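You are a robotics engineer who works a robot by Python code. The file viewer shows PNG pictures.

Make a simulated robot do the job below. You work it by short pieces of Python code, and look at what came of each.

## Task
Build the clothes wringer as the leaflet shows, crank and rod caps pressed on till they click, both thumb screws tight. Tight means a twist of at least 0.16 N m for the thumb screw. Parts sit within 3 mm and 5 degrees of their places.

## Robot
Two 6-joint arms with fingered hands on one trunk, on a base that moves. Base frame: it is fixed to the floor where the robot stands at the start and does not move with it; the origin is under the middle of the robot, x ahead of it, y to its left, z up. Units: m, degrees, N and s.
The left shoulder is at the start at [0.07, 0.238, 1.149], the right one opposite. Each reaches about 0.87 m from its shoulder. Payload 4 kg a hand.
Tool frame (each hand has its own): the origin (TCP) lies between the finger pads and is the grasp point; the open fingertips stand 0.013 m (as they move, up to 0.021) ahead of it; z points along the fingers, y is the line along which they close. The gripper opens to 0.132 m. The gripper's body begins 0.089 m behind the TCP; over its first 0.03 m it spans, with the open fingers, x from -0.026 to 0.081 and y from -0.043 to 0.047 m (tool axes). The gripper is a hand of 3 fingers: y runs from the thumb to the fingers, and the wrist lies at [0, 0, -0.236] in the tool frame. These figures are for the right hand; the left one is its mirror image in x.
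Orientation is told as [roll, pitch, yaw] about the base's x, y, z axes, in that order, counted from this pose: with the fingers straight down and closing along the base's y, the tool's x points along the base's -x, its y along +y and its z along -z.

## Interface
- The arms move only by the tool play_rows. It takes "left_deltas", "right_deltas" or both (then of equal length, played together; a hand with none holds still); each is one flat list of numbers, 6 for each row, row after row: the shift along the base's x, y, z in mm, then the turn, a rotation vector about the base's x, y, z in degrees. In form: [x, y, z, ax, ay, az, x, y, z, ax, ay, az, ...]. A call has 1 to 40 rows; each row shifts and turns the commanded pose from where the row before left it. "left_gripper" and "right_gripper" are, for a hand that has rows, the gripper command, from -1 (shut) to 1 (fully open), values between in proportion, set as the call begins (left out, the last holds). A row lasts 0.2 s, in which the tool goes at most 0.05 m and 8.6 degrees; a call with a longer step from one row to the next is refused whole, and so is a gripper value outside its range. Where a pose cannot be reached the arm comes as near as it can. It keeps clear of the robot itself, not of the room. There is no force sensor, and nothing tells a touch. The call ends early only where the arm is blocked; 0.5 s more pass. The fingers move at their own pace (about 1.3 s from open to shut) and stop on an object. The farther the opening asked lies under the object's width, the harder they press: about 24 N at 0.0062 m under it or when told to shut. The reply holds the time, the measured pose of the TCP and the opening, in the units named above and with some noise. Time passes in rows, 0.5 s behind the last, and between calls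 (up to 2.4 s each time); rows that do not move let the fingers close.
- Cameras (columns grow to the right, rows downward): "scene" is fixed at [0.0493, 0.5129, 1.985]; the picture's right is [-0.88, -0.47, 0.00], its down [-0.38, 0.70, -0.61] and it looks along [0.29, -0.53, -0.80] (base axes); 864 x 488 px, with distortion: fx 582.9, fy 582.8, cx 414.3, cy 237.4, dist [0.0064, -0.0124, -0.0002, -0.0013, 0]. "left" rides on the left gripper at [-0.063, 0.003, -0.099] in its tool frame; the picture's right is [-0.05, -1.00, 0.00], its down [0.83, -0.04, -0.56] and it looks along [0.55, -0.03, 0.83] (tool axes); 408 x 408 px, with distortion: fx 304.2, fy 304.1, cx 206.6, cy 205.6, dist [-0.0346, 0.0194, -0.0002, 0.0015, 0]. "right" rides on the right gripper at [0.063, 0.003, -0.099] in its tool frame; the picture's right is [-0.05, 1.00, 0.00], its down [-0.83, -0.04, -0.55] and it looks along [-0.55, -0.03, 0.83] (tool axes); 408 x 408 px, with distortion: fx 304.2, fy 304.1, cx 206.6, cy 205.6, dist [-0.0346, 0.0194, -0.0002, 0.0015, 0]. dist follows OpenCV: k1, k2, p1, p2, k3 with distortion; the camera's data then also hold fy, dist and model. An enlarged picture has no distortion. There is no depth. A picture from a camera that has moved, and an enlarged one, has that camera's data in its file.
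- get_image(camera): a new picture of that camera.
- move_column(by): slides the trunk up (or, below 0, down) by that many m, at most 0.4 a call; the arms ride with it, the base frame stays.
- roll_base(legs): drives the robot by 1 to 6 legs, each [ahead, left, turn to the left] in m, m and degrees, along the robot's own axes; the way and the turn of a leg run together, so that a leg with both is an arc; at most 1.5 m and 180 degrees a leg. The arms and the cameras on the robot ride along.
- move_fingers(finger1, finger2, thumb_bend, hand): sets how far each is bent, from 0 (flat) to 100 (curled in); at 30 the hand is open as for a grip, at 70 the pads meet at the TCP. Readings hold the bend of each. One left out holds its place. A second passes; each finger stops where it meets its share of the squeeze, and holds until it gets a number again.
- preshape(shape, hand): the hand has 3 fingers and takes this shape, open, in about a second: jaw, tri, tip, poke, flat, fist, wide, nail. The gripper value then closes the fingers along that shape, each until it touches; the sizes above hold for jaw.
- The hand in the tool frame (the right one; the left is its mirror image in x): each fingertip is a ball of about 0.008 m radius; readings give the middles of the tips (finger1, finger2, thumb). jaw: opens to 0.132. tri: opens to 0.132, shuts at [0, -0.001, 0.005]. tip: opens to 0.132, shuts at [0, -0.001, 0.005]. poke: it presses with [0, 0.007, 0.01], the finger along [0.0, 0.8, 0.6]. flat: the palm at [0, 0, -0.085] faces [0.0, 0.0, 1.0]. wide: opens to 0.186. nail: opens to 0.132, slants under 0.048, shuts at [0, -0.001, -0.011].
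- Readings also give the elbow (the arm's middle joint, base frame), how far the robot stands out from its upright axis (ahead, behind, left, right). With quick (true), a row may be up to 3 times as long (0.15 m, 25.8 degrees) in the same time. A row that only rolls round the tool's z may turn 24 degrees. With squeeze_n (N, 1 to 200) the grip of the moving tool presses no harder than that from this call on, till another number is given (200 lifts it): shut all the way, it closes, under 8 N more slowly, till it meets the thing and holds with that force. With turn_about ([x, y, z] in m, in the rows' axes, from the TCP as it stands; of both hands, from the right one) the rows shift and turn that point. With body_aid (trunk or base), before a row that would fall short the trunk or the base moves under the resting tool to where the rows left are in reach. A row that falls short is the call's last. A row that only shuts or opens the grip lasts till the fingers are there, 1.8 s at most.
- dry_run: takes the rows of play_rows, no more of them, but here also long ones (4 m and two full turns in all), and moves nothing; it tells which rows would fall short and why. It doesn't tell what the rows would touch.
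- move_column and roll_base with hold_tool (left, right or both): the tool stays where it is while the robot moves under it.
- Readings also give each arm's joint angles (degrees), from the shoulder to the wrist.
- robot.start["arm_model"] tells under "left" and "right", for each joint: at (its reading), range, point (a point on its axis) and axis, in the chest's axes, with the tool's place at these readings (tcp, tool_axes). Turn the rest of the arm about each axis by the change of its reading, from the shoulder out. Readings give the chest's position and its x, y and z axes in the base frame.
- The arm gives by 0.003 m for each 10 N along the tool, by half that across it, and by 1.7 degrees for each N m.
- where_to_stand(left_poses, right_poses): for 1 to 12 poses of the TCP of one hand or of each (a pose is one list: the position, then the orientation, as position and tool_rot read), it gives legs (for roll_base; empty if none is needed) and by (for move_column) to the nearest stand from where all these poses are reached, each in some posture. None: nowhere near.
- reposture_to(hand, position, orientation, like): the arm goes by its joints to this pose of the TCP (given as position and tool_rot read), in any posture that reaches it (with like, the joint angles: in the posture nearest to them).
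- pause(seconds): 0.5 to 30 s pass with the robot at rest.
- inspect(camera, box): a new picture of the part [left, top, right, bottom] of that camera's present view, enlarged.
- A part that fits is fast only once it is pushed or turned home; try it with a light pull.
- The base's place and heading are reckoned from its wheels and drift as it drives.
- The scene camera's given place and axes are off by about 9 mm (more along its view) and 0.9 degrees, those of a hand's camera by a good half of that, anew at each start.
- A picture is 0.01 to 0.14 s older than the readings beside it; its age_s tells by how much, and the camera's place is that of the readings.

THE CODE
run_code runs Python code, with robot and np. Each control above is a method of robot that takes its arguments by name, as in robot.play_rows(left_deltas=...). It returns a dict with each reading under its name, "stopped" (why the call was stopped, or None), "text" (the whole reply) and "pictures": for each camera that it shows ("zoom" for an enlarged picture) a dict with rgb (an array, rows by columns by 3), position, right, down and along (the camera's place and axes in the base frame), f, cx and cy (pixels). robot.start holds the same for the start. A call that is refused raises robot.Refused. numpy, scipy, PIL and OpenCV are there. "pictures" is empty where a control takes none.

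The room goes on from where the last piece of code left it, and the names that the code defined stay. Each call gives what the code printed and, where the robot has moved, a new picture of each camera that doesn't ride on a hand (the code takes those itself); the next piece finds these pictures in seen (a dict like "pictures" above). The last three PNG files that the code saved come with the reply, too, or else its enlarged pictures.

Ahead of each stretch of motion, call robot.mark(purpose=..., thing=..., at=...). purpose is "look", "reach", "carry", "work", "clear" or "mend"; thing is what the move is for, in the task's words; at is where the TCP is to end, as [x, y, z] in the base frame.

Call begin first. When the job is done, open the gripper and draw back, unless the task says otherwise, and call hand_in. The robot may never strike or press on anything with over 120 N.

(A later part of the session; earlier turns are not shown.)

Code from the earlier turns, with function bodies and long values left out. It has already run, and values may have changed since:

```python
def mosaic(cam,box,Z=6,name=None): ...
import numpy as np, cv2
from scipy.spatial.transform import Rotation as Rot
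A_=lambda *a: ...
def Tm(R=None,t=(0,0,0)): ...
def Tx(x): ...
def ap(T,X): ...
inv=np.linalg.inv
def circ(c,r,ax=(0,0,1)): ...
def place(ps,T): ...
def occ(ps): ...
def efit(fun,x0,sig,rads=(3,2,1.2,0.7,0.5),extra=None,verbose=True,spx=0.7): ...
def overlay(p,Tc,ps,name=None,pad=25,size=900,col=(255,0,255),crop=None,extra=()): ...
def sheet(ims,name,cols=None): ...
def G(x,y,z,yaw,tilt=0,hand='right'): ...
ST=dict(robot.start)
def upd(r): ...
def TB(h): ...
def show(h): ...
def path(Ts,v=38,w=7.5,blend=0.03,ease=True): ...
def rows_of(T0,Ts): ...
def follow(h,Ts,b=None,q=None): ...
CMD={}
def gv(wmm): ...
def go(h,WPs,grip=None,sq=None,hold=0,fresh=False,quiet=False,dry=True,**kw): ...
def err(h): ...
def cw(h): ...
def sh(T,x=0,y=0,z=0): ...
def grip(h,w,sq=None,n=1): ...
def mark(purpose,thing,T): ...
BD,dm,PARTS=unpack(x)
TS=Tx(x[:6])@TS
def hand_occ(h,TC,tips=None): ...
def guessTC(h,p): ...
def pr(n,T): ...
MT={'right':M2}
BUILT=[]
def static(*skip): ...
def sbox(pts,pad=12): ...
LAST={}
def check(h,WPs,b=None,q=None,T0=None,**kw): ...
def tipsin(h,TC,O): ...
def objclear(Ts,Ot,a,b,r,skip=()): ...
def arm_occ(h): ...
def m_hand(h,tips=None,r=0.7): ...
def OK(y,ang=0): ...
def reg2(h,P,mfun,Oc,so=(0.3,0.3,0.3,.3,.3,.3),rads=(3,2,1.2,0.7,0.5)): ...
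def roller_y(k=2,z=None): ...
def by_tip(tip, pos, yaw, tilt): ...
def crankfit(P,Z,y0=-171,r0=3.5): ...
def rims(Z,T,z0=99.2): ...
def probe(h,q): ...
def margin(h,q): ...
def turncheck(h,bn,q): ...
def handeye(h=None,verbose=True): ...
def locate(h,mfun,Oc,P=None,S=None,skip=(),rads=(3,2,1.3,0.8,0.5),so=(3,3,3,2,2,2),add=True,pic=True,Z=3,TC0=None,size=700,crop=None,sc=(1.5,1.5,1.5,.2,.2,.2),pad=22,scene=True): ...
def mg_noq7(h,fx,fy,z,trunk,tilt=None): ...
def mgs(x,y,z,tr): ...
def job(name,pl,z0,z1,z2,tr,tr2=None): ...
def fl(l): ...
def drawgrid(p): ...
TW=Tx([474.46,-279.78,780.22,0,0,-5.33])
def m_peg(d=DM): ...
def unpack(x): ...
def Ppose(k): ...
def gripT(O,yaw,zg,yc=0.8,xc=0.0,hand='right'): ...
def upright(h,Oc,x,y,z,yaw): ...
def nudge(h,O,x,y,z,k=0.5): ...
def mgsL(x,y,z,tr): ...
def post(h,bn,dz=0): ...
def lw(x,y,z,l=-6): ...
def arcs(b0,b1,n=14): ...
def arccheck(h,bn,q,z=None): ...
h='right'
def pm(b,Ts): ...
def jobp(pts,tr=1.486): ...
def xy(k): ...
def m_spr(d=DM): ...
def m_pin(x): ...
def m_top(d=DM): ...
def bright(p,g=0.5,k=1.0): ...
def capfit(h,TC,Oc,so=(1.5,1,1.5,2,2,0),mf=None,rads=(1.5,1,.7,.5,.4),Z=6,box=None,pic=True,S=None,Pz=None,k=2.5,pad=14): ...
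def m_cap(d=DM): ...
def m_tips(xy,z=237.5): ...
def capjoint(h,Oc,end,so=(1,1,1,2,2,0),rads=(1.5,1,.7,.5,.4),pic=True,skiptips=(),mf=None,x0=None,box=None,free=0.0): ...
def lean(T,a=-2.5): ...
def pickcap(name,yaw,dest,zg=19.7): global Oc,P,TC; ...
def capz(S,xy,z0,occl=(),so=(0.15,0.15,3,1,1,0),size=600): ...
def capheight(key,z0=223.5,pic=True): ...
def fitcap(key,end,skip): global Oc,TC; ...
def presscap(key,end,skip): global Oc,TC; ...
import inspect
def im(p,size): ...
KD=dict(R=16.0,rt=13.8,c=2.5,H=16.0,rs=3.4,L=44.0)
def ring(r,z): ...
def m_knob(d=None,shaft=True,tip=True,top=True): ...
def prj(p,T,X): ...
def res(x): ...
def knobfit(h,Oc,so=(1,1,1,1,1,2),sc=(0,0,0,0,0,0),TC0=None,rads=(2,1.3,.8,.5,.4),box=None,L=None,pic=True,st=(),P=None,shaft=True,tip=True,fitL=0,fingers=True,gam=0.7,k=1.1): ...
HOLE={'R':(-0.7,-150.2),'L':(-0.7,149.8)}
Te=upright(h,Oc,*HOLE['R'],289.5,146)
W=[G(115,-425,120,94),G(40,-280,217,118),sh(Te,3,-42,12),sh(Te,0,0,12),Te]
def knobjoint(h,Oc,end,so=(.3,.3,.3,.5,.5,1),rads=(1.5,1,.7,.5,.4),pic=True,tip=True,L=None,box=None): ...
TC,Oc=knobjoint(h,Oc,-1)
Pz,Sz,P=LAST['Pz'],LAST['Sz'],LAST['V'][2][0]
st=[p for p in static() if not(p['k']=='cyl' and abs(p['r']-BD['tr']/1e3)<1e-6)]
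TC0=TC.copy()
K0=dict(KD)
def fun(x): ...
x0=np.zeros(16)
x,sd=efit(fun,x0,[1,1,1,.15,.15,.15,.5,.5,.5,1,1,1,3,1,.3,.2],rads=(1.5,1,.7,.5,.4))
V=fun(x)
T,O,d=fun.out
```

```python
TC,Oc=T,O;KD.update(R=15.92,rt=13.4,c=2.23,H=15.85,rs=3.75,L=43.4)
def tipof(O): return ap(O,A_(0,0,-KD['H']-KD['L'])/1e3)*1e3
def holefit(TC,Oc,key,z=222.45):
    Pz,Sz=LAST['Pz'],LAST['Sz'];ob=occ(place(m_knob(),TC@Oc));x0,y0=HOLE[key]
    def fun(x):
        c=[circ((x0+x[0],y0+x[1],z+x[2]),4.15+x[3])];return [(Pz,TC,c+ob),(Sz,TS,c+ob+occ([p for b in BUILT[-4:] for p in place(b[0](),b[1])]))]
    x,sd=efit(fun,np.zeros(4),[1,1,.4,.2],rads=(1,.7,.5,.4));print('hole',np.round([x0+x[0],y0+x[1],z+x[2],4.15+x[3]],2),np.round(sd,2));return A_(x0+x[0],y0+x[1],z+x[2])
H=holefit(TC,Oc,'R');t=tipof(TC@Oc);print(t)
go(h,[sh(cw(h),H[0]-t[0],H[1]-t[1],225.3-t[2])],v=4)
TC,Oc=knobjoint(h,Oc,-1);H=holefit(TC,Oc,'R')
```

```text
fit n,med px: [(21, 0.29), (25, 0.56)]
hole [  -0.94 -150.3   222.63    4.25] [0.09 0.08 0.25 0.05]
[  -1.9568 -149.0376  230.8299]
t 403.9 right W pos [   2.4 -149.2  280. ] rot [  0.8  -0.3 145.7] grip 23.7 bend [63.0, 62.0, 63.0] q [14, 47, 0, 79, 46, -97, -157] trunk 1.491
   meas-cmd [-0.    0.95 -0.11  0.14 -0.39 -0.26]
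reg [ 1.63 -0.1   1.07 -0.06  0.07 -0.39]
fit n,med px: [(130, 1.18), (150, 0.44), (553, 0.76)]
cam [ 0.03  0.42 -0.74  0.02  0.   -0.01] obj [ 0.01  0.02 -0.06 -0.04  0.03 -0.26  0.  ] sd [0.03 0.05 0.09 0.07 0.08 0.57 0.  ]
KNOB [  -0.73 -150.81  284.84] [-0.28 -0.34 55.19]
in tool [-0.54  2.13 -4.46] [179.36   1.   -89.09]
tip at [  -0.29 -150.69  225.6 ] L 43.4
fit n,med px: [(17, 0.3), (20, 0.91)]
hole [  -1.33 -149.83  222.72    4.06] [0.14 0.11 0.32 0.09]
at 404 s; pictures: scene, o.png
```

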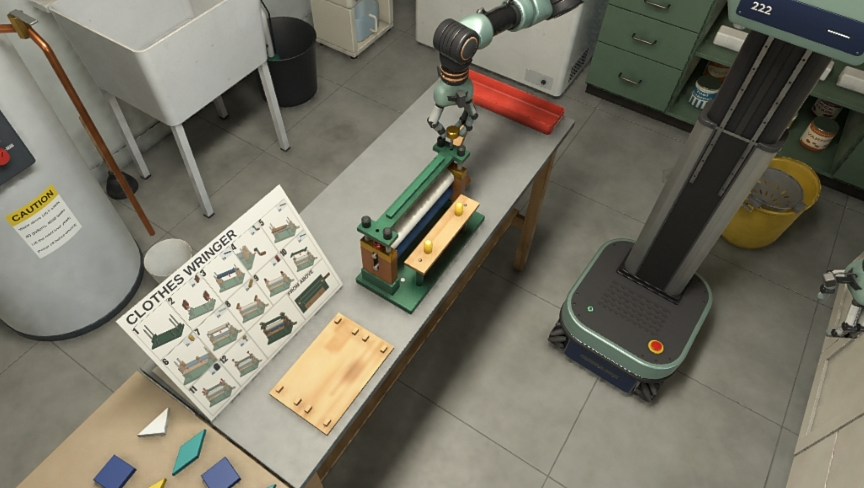

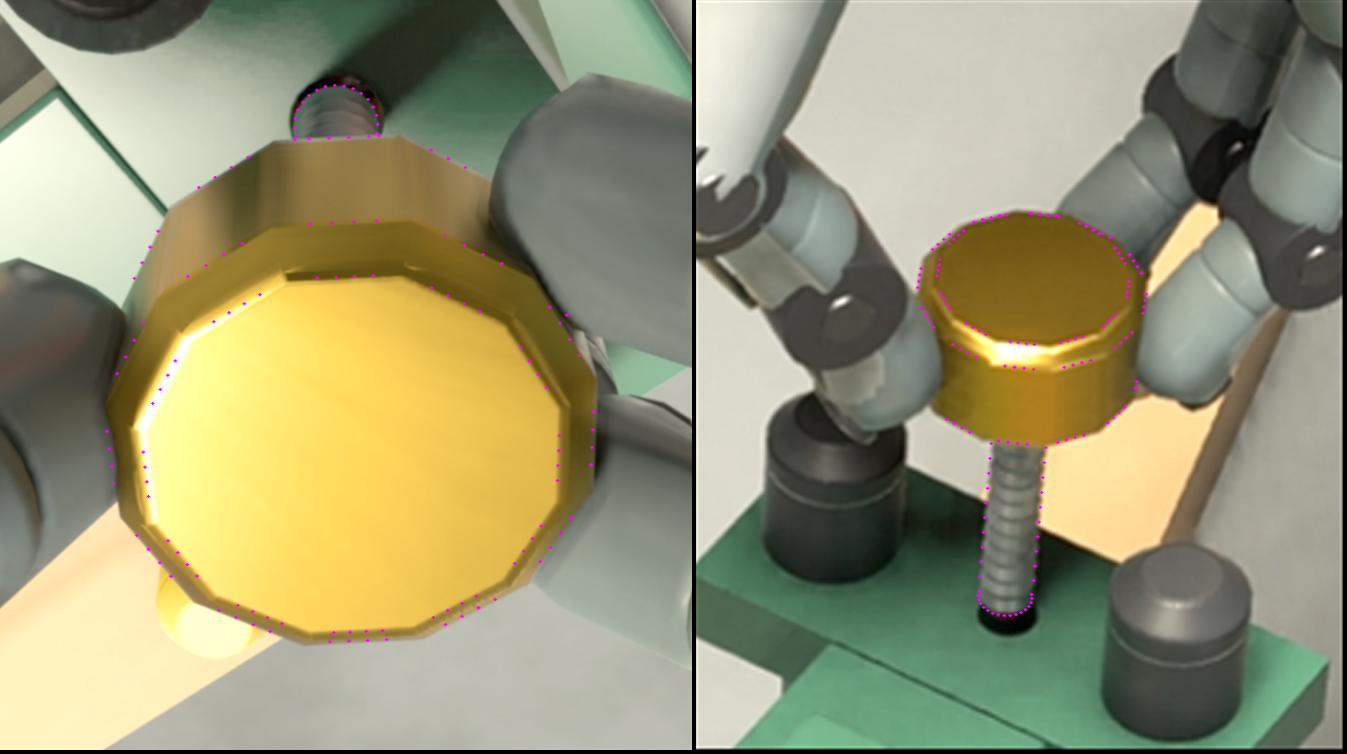

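```python
Tb=cw(h)
go(h,[sh(Tb,-0.5,0.4,-1.5),sh(Tb,-0.5,0.4,-8.5)],v=2.2,blend=0.0005)
TC,Oc=knobjoint(h,Oc,-1,tip=False,L=38)
print(tipof(TC@Oc))
```

```text
t 405.1 right W pos [   2.4 -148.6  277.3] rot [  0.7  -0.4 145.7] grip 24.0 bend [64.0, 63.0, 63.0] q [14, 46, 0, 78, 45, -96, -157] trunk 1.489
   meas-cmd [ 0.54  1.15  5.69  0.28 -0.37 -0.27]
reg [ 1.54 -0.06  1.36  0.05 -0.02 -0.43]
fit n,med px: [(111, 0.93), (129, 0.31), (541, 0.77)]
cam [-0.05  0.5  -0.8   0.04  0.03 -0.01] obj [0.22 0.02 0.52 0.04 0.63 0.09 0.  ] sd [0.03 0.05 0.09 0.16 0.19 0.57 0.  ]
KNOB [  -0.88 -150.53  281.74] [-0.3   0.07 55.28]
in tool [-0.56  1.92 -4.98] [179.41   0.37 -89.18]
tip at [  -0.69 -150.74  227.89] L 38.0
[  -0.6704 -150.7636  222.4871]
at 405 s; pictures: scene, o.png
```

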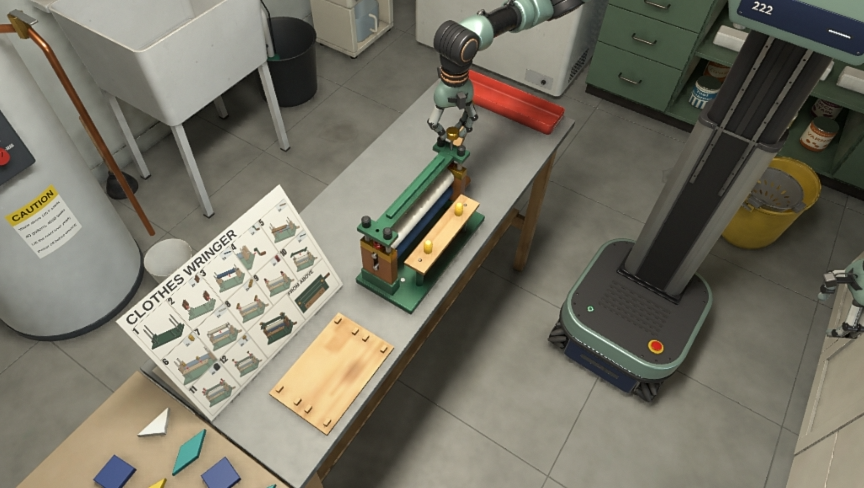

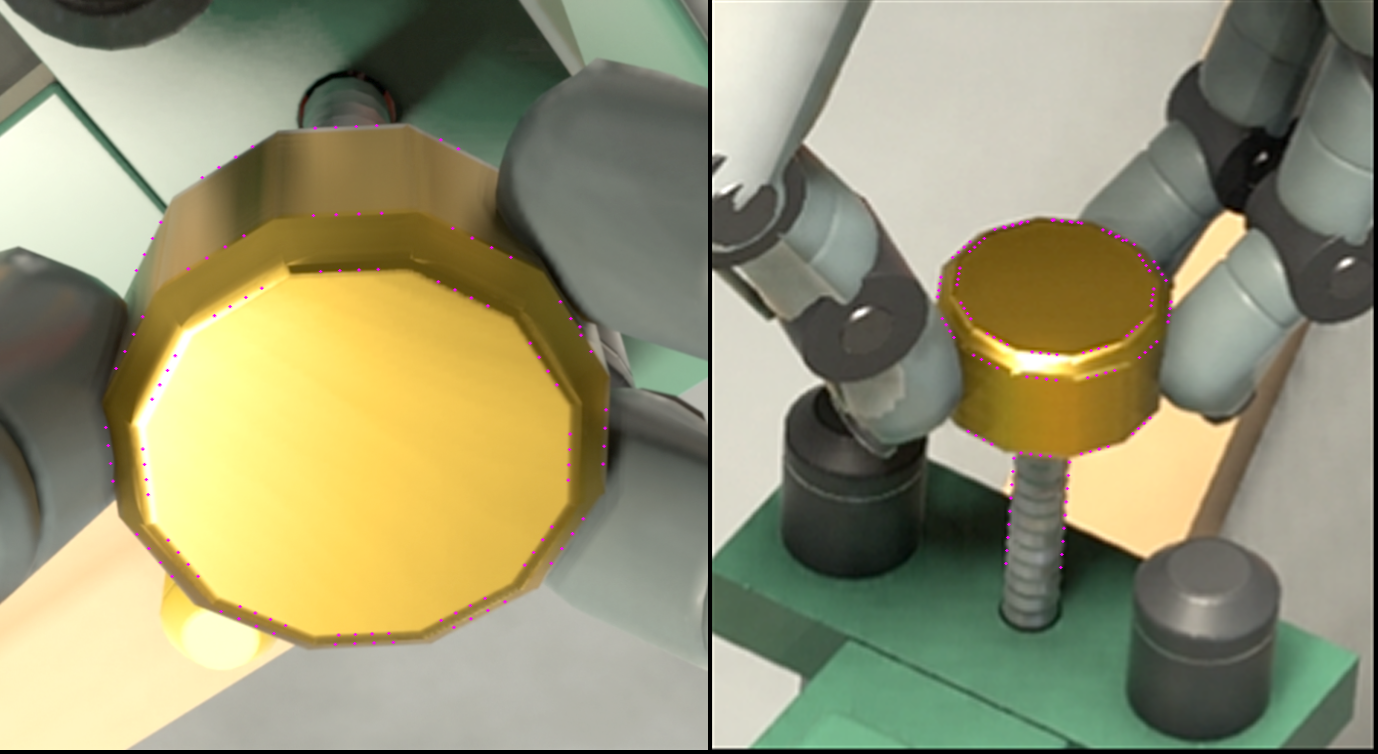

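```python
def turnW(T0,deg,dz,c=(-0.2,2.05),step=15,shift=(0,0)):
    """waypoints: T0 turned clockwise (seen from above) by deg about the vertical through tool point c"""
    p=ap(T0,A_(c[0],c[1],5)/1e3);n=max(1,int(np.ceil(abs(deg)/step)));W=[]
    for i in range(1,n+1):
        R=Rot.from_euler('z',-deg*i/n,degrees=True).as_matrix();W.append(sh(Tm(R,p-R@p)@T0,shift[0]*i/n,shift[1]*i/n,dz*i/n))
    return W
T0=sh(cw(h),z=2.2)
W=turnW(T0,120,-0.5)
mark('work','thumb screw',sh(T0,z=-12))
go(h,W,grip=0,sq=24,w=8.3,blend=0.0001)
TC,Oc=knobjoint(h,Oc,-1,tip=False,L=36)
print(tipof(TC@Oc),ST['right_fingertips'])
```

```text
t 408.8 right W pos [  -0.7 -152.5  275.6] rot [ 0.9 -0.6 26. ] grip 24.0 bend [64.0, 63.0, 63.0] q [11, 48, 0, 82, 47, -94, -36] trunk 1.490
   meas-cmd [-1.85  0.96  2.29 -0.19 -0.15  0.04]
reg [-1.48 -0.35 -0.11 -0.13  0.37 -0.35]
fit n,med px: [(98, 1.65), (27, 0.61), (532, 0.64)]
cam [ 0.14  0.28 -0.1   0.03  0.   -0.05] obj [-0.32 -0.01  0.38 -0.33 -0.12  0.29  0.  ] sd [0.03 0.06 0.12 0.17 0.24 0.62 0.  ]
KNOB [  -0.87 -150.5   281.71] [ -0.16   0.49 -63.93]
in tool [-0.56  2.24 -5.36] [179.07   0.49 -89.47]
tip at [  -1.2  -150.16  229.86] L 36.0
[  -1.2425 -150.1158  222.4594] [[0.0124, 0.0189, 0.0041], [-0.0119, 0.0194, 0.005], [-0.0004, -0.0196, 0.0035]]
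at 409 s; pictures: scene, o.png
```

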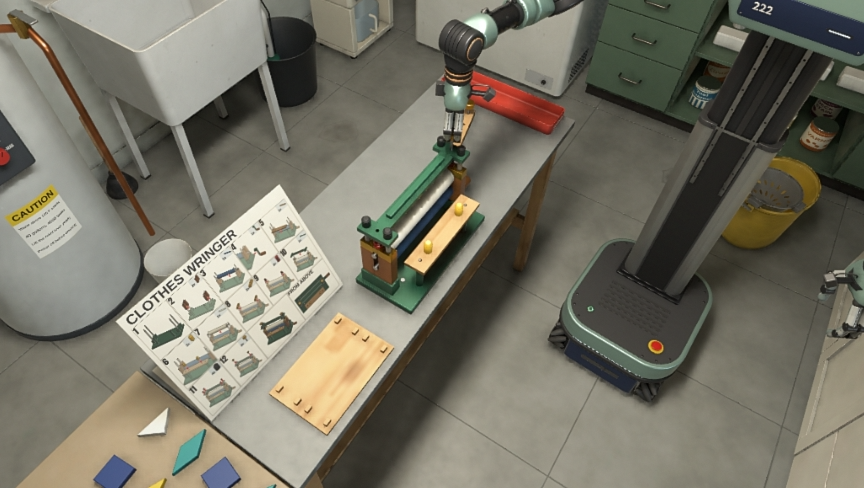

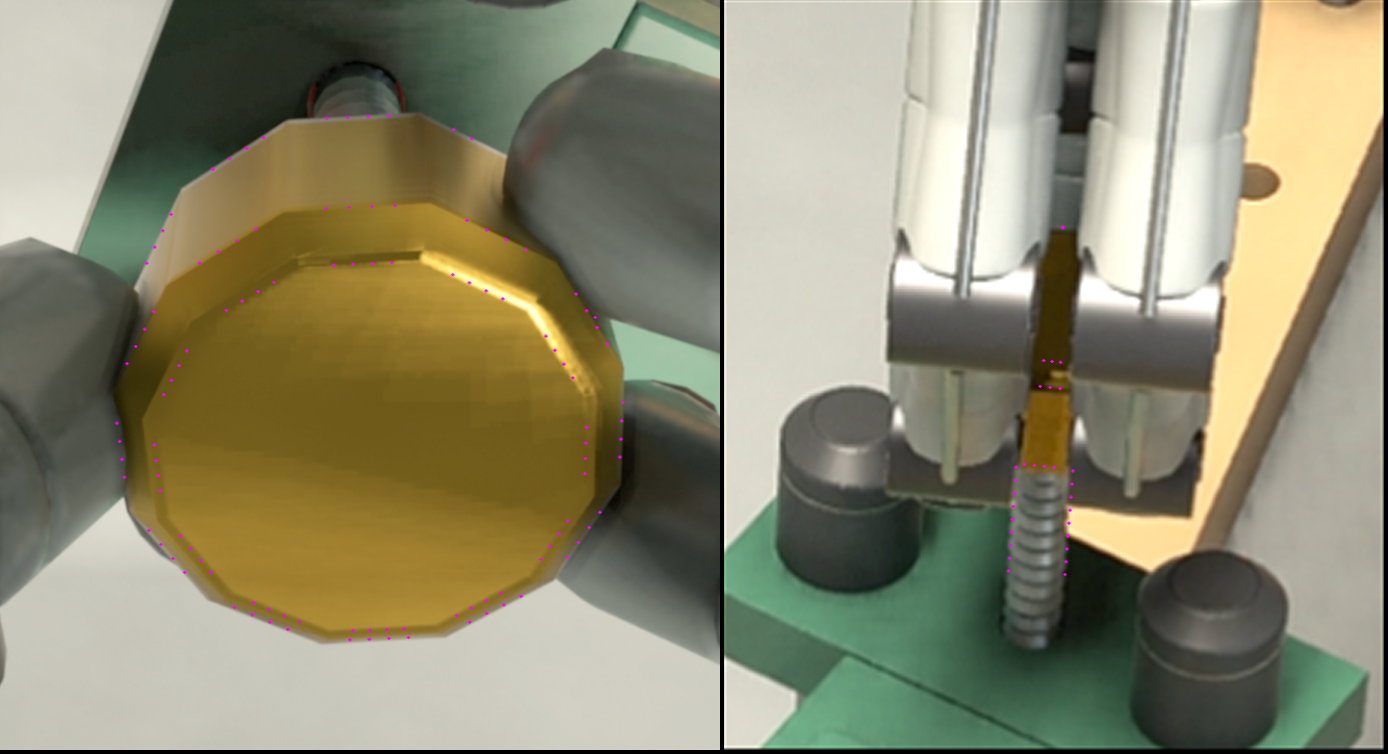

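```python
Sx=bright(mosaic('scene',sbox(np.array(ring(14,285)+ring(14,215))/1e3+A_(-0.7,-150.2,0)/1e3,2),6),0.6,1.3)
O=TC@Oc
a=overlay(Sx,TS,place(m_knob(dict(KD,L=43.4)),O),size=1000,crop=[0,0,Sx['rgb'].shape[1],Sx['rgb'].shape[0]])
Ph=bright(mosaic(h,[190,100,235,135],6),0.55,1.3)
sheet([a,im(Sx,1000),im(Ph,800)],'o.png')
```

```text
Traceback (most recent call last):
  File "code269", line 5, in <module>
    sheet([a,im(Sx,1000),im(Ph,800)],'o.png')
    ~~~~~^^^^^^^^^^^^^^^^^^^^^^^^^^^^^^^^^^^^
AttributeError: 'Image' object has no attribute 'shape'. Did you mean: 'save'?
at 409 s; pictures: 4046_zoom.png, 4048_zoom.png
```

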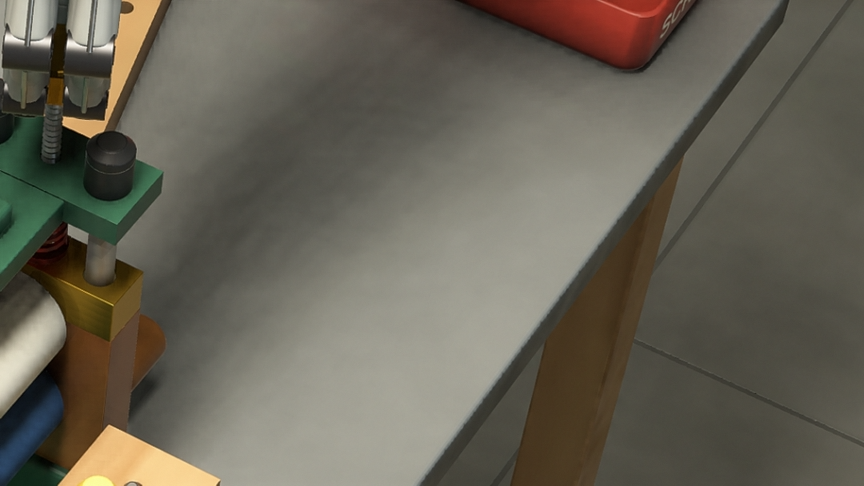

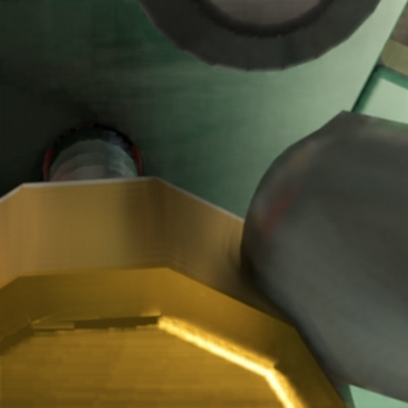

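```python
sheet([a,np.array(im(Sx,1000)),np.array(im(Ph,800))],'o.png')
```

```text
at 409 s; pictures: o.png
```

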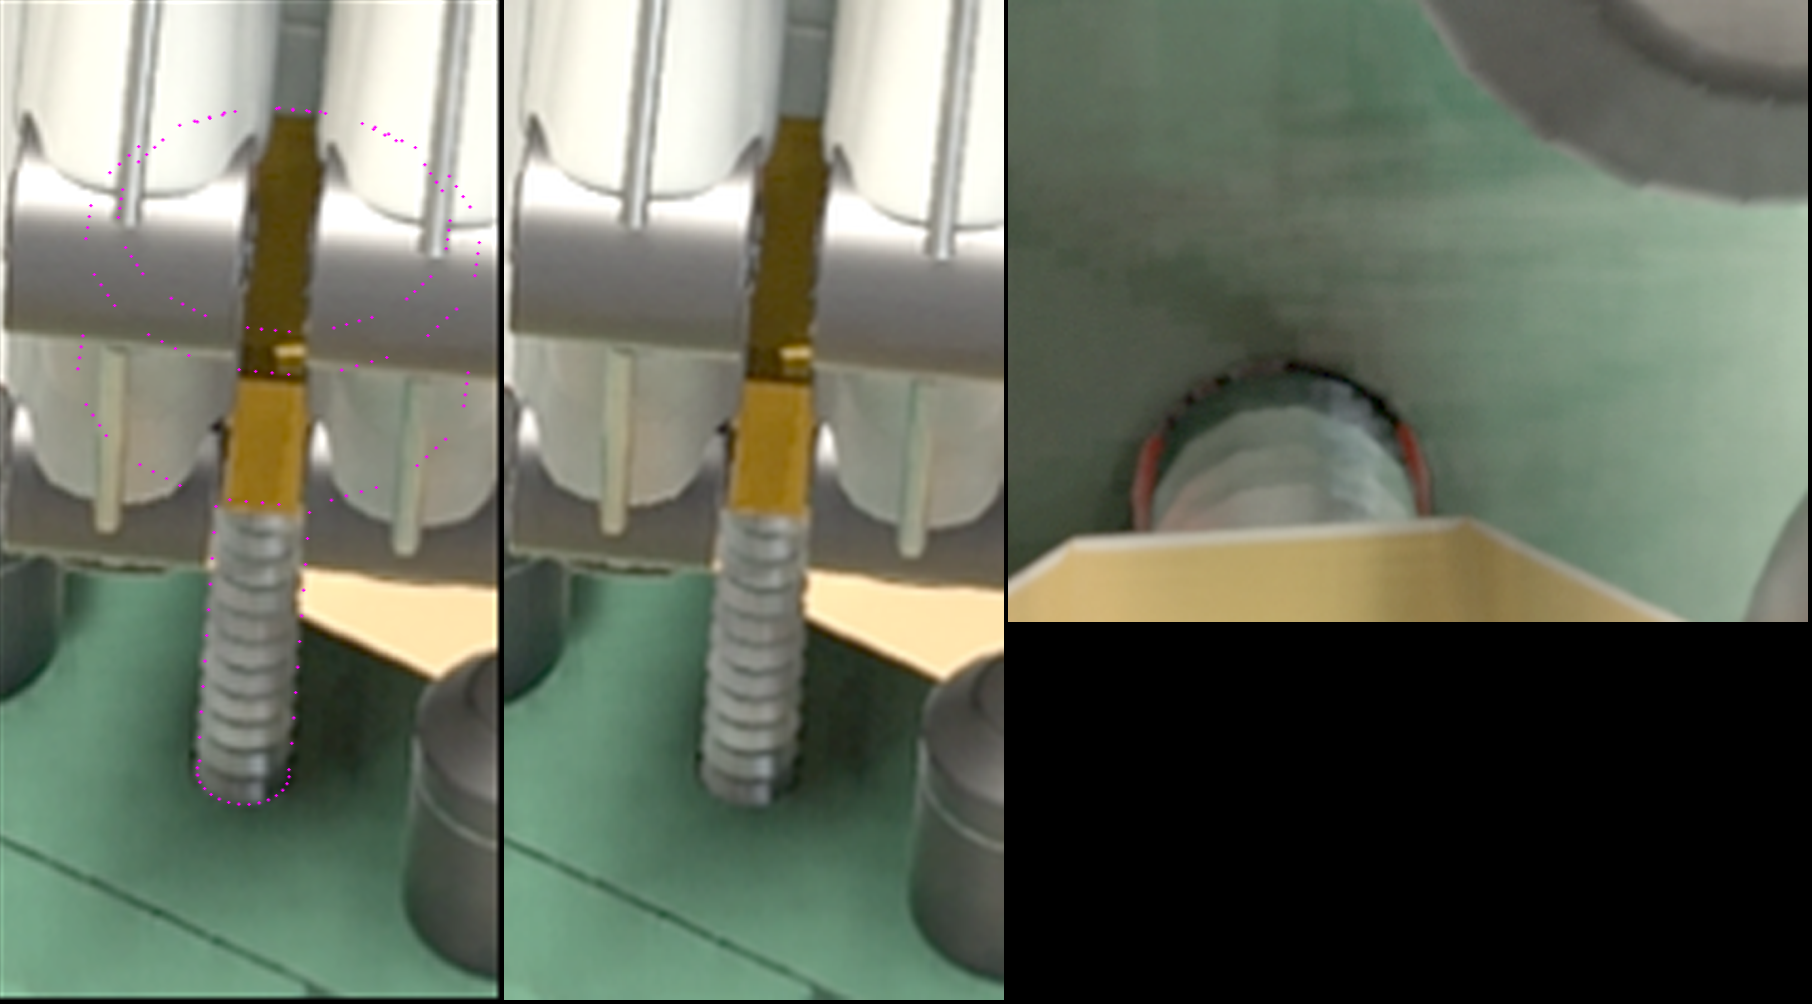

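```python
am=robot.start['arm_model']['right'];print({k:(v if k in('range','at') else '') for k,v in am.items()} if 'range' in am else [(j,) for j in am]); 
print(ST['right_joint angles']); print(ST['text'][-900:])
T0=cw(h);W=turnW(T0,200,-2.0);check(h,W,w=8.3,blend=0.0001)
```

```text
{'at': [44.11, 100.58, 0.0, 132.44, -51.33, 115.26, 137.03], 'range': [[-66.0, 170.0], [-23.0, 147.0], [0.0, 0.0], [2.0, 144.0], [-164.0, 164.0], [-115.0, 115.0], [-172.0, 172.0]], 'point': '', 'axis': '', 'slides': '', 'tcp': '', 'tool_axes': ''}
[11.0, 47.8, 0.0, 81.6, 46.9, -94.1, -35.6]
nd: [50.0, 50.0, 50.0]
left_fingertips: [[-0.0122, 0.0408, 0.0059], [0.0117, 0.0418, 0.0048], [-0.0003, -0.042, 0.0039]]
left_joint angles: [-9.5, 21.0, 0.0, 110.8, 21.5, -99.9, 40.0]
left_elbow: [-0.4752, -0.7031, 1.1886]
right_position: [0.4557, -0.4234, 1.0558]
right_tool_rot: [0.9, -0.6, 21.2]
right_grip_width: 0.024
right_shape: jaw
right_bend: [64.0, 63.0, 63.0]
right_fingertips: [[0.0124, 0.0189, 0.0041], [-0.0119, 0.0194, 0.005], [-0.0004, -0.0196, 0.0035]]
right_joint angles: [11.0, 47.8, 0.0, 81.6, 46.9, -94.1, -35.6]
right_elbow: [0.3562, -0.7305, 1.2843]
right joints allow a turn about the tool's z of: [200.0, -130.0]
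trunk travel left (down, up): [-0.936, 0.004]
robot x, y, heading: [-0.1364, -0.8018, 82.0]
stands out: [0.52, 0.254, 0.417, 0.574]
chest position: [-0.1356, -0.8005, 1.4897]
chest axes: [[0.1412, 0.99, -0.0013], [-0.99, 0.1412, -0.0004], [-0.0002, 0.0013, 1.0]]
rows 26 min margin 11 at row 25 [15, 45, 0, 77, 43, -97, 161] max step 8 end q [15, 45, 0, 77, 43, -97, 161] clearance ((12, 'fingers', 'capFR'), 11)
at 409 s; pictures: none, as the robot has not moved
```

```python
T0=cw(h);W=turnW(T0,203,-1.6)
go(h,W,w=8.3,blend=0.0001)
print(ST['right_fingertips'])
TC,Oc=knobjoint(h,Oc,-1,tip=False,L=34,so=(.5,.5,1,.5,.5,3),rads=(2,1.5,1,.7,.5,.4))
print(tipof(TC@Oc))
```

```text
t 414.4 right W pos [   0.9 -146.5  273.5] rot [   0.9   -0.3 -176.9] grip 24.0 bend [64.0, 63.0, 63.0] q [15, 45, 0, 78, 44, -97, 165] trunk 1.489
   meas-cmd [ 0.34  2.72  1.79  0.25 -0.24  0.14]
[[0.0124, 0.0189, 0.0041], [-0.0119, 0.0194, 0.005], [-0.0004, -0.0196, 0.0035]]
reg [ 2.16  1.51  0.31  0.25  0.11 -0.8 ]
fit n,med px: [(89, 0.64), (85, 0.33), (343, 0.82)]
cam [-0.   -0.19  0.64  0.05  0.02 -0.04] obj [ 0.09 -0.23  0.39  0.28 -0.08  1.01  0.  ] sd [0.04 0.06 0.11 0.18 0.24 0.72 0.  ]
KNOB [  -0.61 -150.97  278.88] [-0.67  0.08 94.3 ]
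in tool [-0.33  2.15 -5.75] [179.34   0.55 -90.48]
tip at [  -0.03 -150.99  229.04] L 34.0
[   0.0783 -150.9969  219.6383]
at 414 s; pictures: scene, o.png
```

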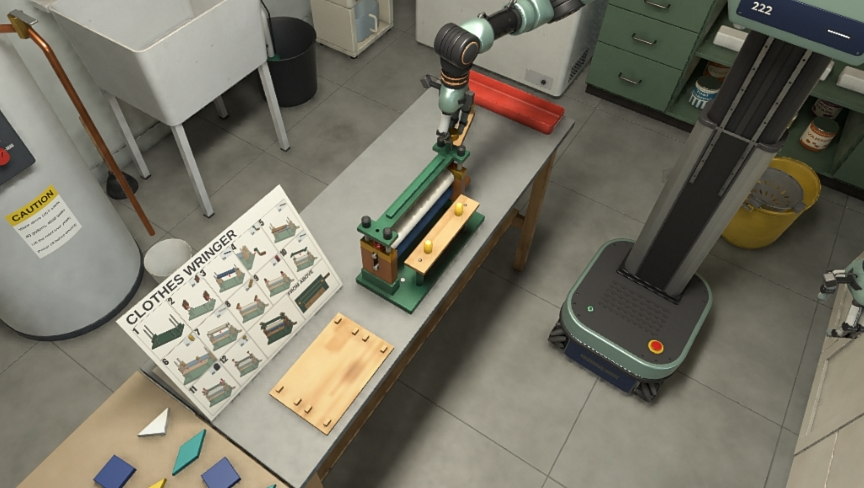

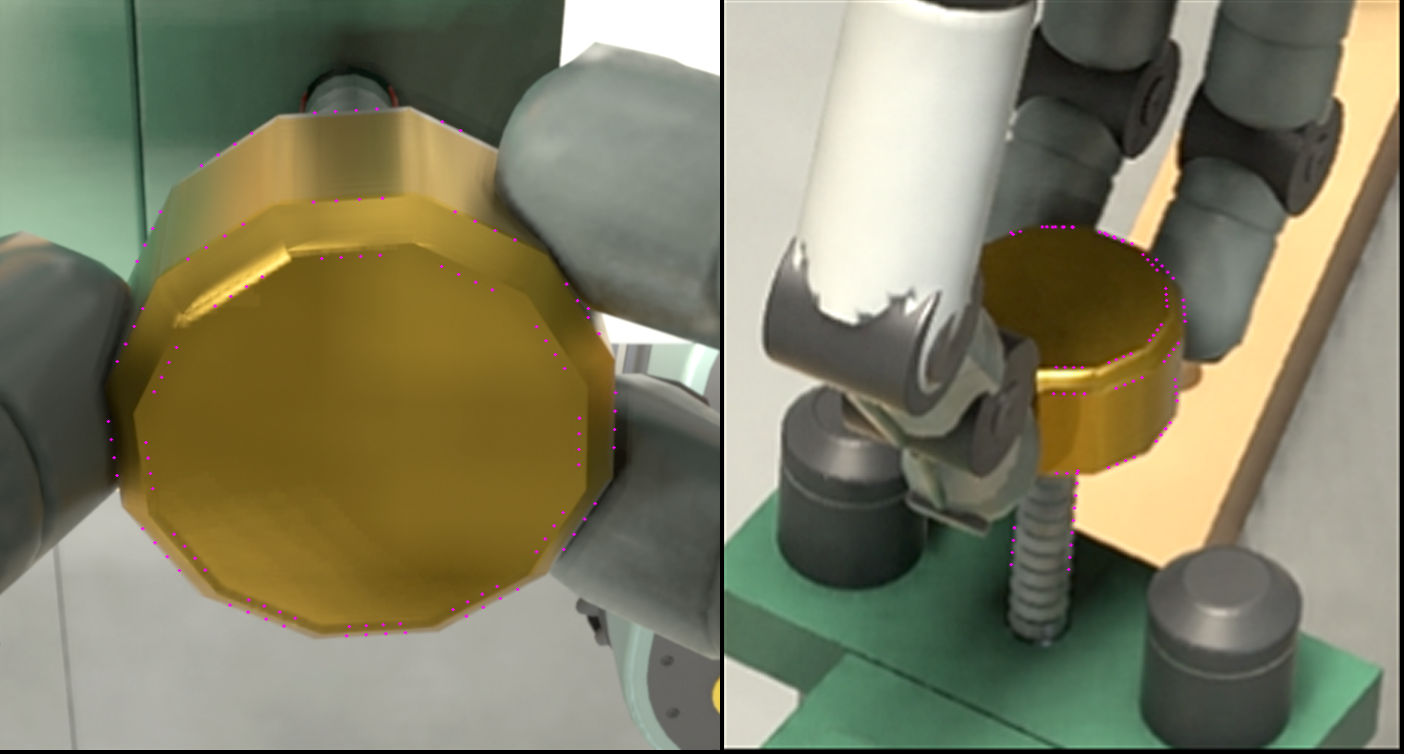

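```python
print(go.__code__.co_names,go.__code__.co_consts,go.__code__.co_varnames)
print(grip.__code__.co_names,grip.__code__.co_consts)
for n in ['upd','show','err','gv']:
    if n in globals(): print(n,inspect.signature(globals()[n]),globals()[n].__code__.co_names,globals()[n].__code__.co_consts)
print(rows_of(CMD[h],[CMD[h]@Tx([1,0,0,0,0,10])]))
```

```text
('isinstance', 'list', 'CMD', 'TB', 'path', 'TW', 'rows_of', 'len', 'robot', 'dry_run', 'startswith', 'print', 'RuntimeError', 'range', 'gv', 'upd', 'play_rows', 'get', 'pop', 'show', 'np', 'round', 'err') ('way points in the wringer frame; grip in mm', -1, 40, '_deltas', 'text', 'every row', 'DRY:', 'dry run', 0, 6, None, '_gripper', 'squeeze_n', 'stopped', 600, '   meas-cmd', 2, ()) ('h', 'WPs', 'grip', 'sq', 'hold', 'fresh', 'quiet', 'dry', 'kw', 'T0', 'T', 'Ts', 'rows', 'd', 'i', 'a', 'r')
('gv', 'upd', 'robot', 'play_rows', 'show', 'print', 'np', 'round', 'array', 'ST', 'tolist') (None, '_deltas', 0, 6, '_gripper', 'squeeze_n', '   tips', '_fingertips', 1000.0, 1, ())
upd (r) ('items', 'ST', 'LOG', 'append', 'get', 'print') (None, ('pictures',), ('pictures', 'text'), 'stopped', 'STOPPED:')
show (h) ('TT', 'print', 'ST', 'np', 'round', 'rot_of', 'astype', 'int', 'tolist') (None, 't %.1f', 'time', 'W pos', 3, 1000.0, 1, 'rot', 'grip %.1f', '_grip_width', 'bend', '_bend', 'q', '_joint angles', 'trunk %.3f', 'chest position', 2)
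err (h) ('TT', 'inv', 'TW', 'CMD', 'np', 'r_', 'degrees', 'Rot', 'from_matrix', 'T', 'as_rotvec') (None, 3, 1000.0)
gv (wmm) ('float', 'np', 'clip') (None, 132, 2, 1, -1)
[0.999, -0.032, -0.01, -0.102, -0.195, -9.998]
at 414 s; pictures: none, as the robot has not moved
```

```python
def play(h,Ts,grip=None,sq=None):
    Tb=[TW@T for T in Ts];kw={h+'_deltas':rows_of(CMD[h],Tb)}
    if grip is not None: kw[h+'_gripper']=gv(grip)
    if sq is not None: kw['squeeze_n']=sq
    r=robot.play_rows(**kw);upd(r);CMD[h]=Tb[-1];show(h);print('   meas-cmd',np.round(err(h),2))
    if r.get('stopped') or r.get('cut short'): print(r['text'][:600])
    return r
def rollback(deg,dz,c=(-0.2,2.05),op=44,shift=(0,0)):
    T0=cw(h);T1=turnW(T0,-deg,dz,c=c,shift=shift)[-1]
    Ts=[sh(T0,z=dz*0.45),sh(T0,z=dz)]
    n=int(np.ceil((deg-20)/23.5));steps=[12]+[(deg-20)/n]*n;a=0
    for s in steps: a+=s;Ts.append(sh(T0,z=dz)@Tx([0,0,0,0,0,0])@Tm(Rot.from_euler('z',-a,degrees=True).as_matrix(),(0,0,0)))
    Ts.append(T1);return play(h,Ts,grip=op)
Ok=TC@Oc
rollback(330,4.5)
p0=robot.get_image(camera=h)['pictures'][h]
TC,Oc=knobjoint(h,inv(guessTC(h,p0))@Ok if False else inv(MT[h])@sh(MT[h]@Oc,z=2.7),-1,tip=False,L=34,so=(2,2,2,.5,.5,3),rads=(5,3,2,1.5,1,.7,.5,.4))
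print(tipsin(h,TC,TC@Oc))
```

```text
t 418.3 right W pos [   2.3 -148.   274.4] rot [  0.9  -0.5 152.8] grip 43.5 bend [57.0, 56.0, 57.0] q [14, 46, 0, 78, 45, -96, -164] trunk 1.489
   meas-cmd [ 0.61  1.58 -1.81  0.19 -0.15 -0.16]
reg [ 1.76  1.4   1.45  0.02 -0.19 -0.38]
fit n,med px: [(115, 1.16), (137, 0.3), (542, 0.78)]
cam [-0.1   0.3  -0.22  0.04  0.03 -0.01] obj [ 0.85 -0.87  1.41 -0.11  0.48  0.22  0.  ] sd [0.03 0.05 0.1  0.16 0.18 0.64 0.  ]
KNOB [  -0.6  -150.62  278.96] [-0.3   0.45 63.85]
in tool [ 0.51  1.31 -4.48] [179.23   0.07 -90.7 ]
tip at [  -0.54 -151.08  229.11] L 34.0
[[-28.9 -10.8 -10. ]
 [-28.7  13.3  -9.9]
 [ 32.2   0.5  -8.6]]
at 418 s; pictures: scene, o.png
```

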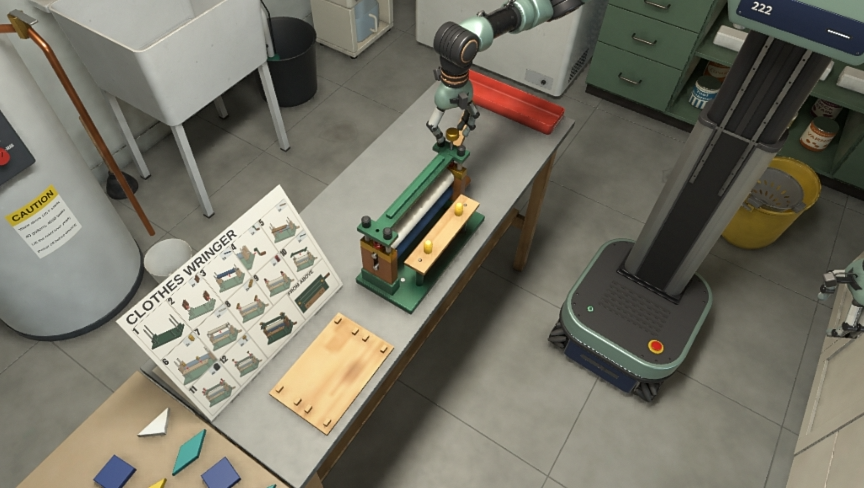

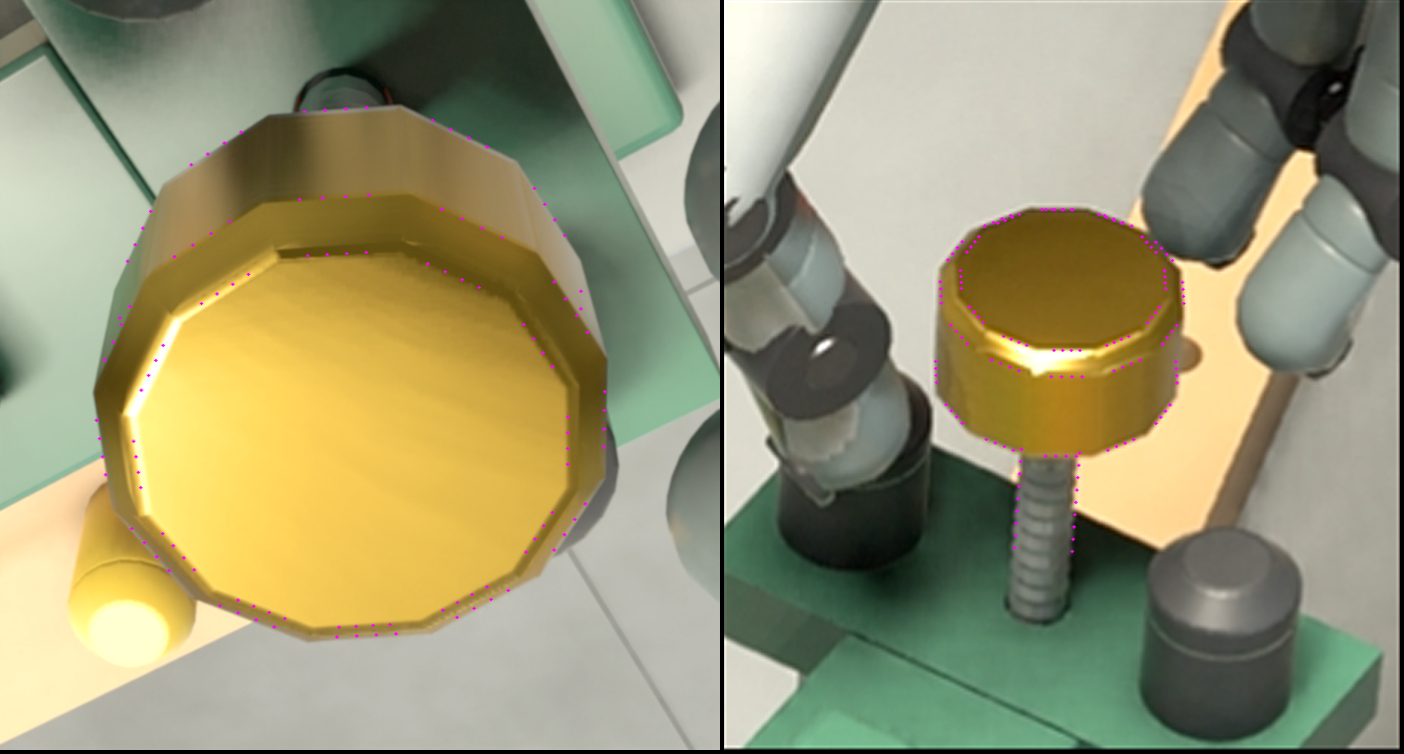

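```python
def stroke(deg,dz,c,sq=20,step=15,close=True,pre=(0,0,0)):
    T0=sh(cw(h),*pre);head=[T0]*3 if close else []
    try:
        W=turnW(T0,deg,dz,c=c,step=step/2);W=[W[0]]+W[2:-1:2]+[W[-1]] if len(W)%2==0 else [W[0]]+W[1:-1:2]+[W[-1]]
        return play(h,head+W,grip=0,sq=sq)
    except robot.Refused as e:
        print('refused',str(e)[:300]);W=turnW(T0,deg,dz,c=c,step=8.4)
        if close: play(h,head,grip=0,sq=sq)
        return play(h,W,grip=0,sq=sq)
r=stroke(330,-3.0,(0.2,1.5))
print(ST['right_fingertips'])
TC,Oc=knobjoint(h,Oc,-1,tip=False,L=32,so=(1,1,1.5,.5,.5,3),rads=(3,2,1.5,1,.7,.5,.4))
```

```text
t 425.0 right W pos [   1.5 -147.6  272. ] rot [   0.9   -0.6 -177.2] grip 22.7 bend [63.0, 63.0, 63.0] q [14, 46, 0, 78, 44, -97, 166] trunk 1.489
   meas-cmd [ 0.69  1.93 -1.21  0.23  0.06 -0.16]
[[0.0117, 0.0184, 0.0047], [-0.0116, 0.02, 0.0049], [0.0001, -0.021, 0.0043]]
reg [ 2.31  1.84  2.1   0.31 -0.13 -0.37]
fit n,med px: [(99, 1.92), (84, 0.36), (338, 0.91)]
cam [-0.16 -0.04  0.76  0.07 -0.    0.06] obj [-0.04 -0.3   1.67  0.11 -0.51 -0.36  0.  ] sd [0.04 0.06 0.12 0.19 0.27 0.78 0.  ]
KNOB [  -0.29 -150.81  276.37] [-0.42  0.04 93.41]
in tool [ 0.79  1.35 -6.16] [179.35   0.58 -90.35]
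tip at [   0.06 -150.82  228.52] L 32.0
at 425 s; pictures: scene, o.png
```

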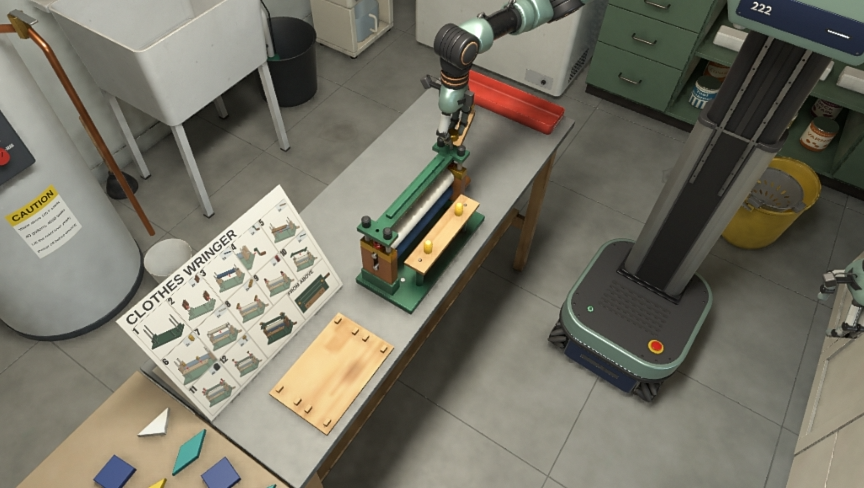

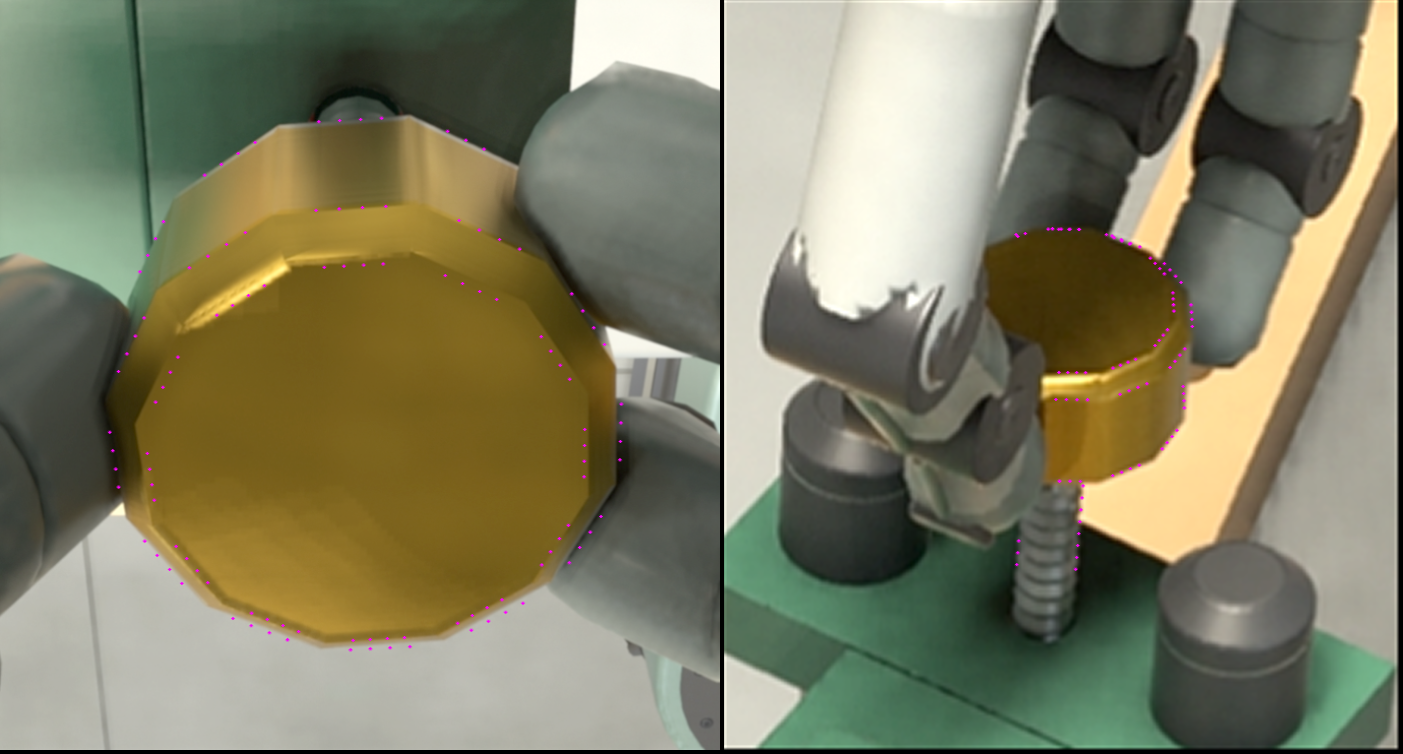

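```python
Ok=TC@Oc
rollback(330,1.0,c=(0.2,1.5))
TC,Oc=knobjoint(h,inv(MT[h])@sh(MT[h]@Oc,z=2.2),-1,tip=False,L=32,so=(2,2,2,.5,.5,3),rads=(4,3,2,1.5,1,.7,.5,.4),pic=False)
print(tipsin(h,TC,TC@Oc));c=(MT[h]@Oc)[:3,3]*1e3
assert abs(c[0])<2.5 and abs(c[1]-1.6)<2.5 and -6.5<c[2]<-1.5
r=stroke(330,-2.75,(0.2,1.5))
print(ST['right_fingertips'])
TC,Oc=knobjoint(h,Oc,-1,tip=False,L=29,so=(1,1,1.5,.5,.5,3),rads=(3,2,1.5,1,.7,.5,.4))
```

```text
t 429.9 right W pos [   1.6 -149.8  274.5] rot [  1.   -0.7 153.2] grip 42.1 bend [57.0, 56.0, 57.0] q [14, 46, 0, 79, 46, -96, -165] trunk 1.489
   meas-cmd [-0.05 -0.18  0.29  0.19  0.07  0.24]
reg [ 2.02  0.73  1.45  0.14 -0.15 -0.21]
fit n,med px: [(117, 0.79), (138, 0.29), (548, 0.65)]
cam [-0.08  0.35 -0.41  0.03  0.03 -0.03] obj [ 1.31  0.12 -1.78 -0.25  0.28  0.66  0.  ] sd [0.03 0.05 0.1  0.16 0.18 0.63 0.  ]
KNOB [  -0.17 -150.56  276.2 ] [-0.36  0.44 64.43]
in tool [ 0.68  0.02 -2.19] [179.09   0.29 -91.01]
tip at [  -0.05 -151.02  228.36] L 32.0
[[-30.4 -11.3  -6.5]
 [-29.6  12.8  -7.6]
 [ 31.6   0.5  -7.2]]
t 436.4 right W pos [   0.2 -148.5  272.9] rot [   0.8   -0.6 -177.4] grip 22.6 bend [63.0, 63.0, 63.0] q [14, 46, 0, 78, 45, -96, 166] trunk 1.490
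   meas-cmd [-0.64  1.01  1.44  0.33  0.07 -0.37]
[[0.0127, 0.0196, 0.0054], [-0.0113, 0.0182, 0.0053], [-0.0002, -0.0203, 0.0039]]
reg [ 0.66  0.48  1.71 -0.05  0.13 -0.43]
fit n,med px: [(86, 1.45), (76, 0.31), (350, 0.81)]
cam [ 0.06 -0.03  0.1   0.02 -0.01 -0.02] obj [-1.47 -0.24  0.15  0.02 -0.27  1.11  0.  ] sd [0.04 0.06 0.12 0.18 0.26 0.75 0.  ]
KNOB [  -0.36 -151.03  273.39] [-0.28  0.03 95.24]
in tool [ 0.95  1.49 -2.34] [179.1    0.54 -92.13]
tip at [  -0.14 -151.04  228.54] L 29.0
at 436 s; pictures: scene, n.png, o.png
```

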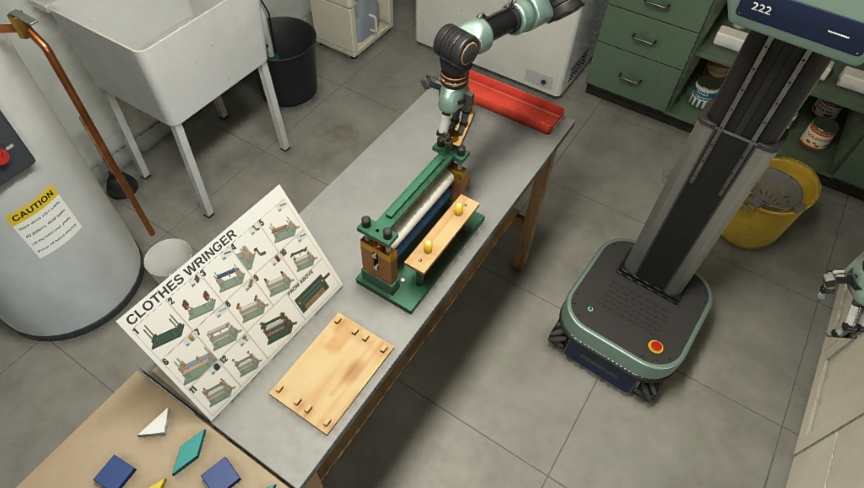

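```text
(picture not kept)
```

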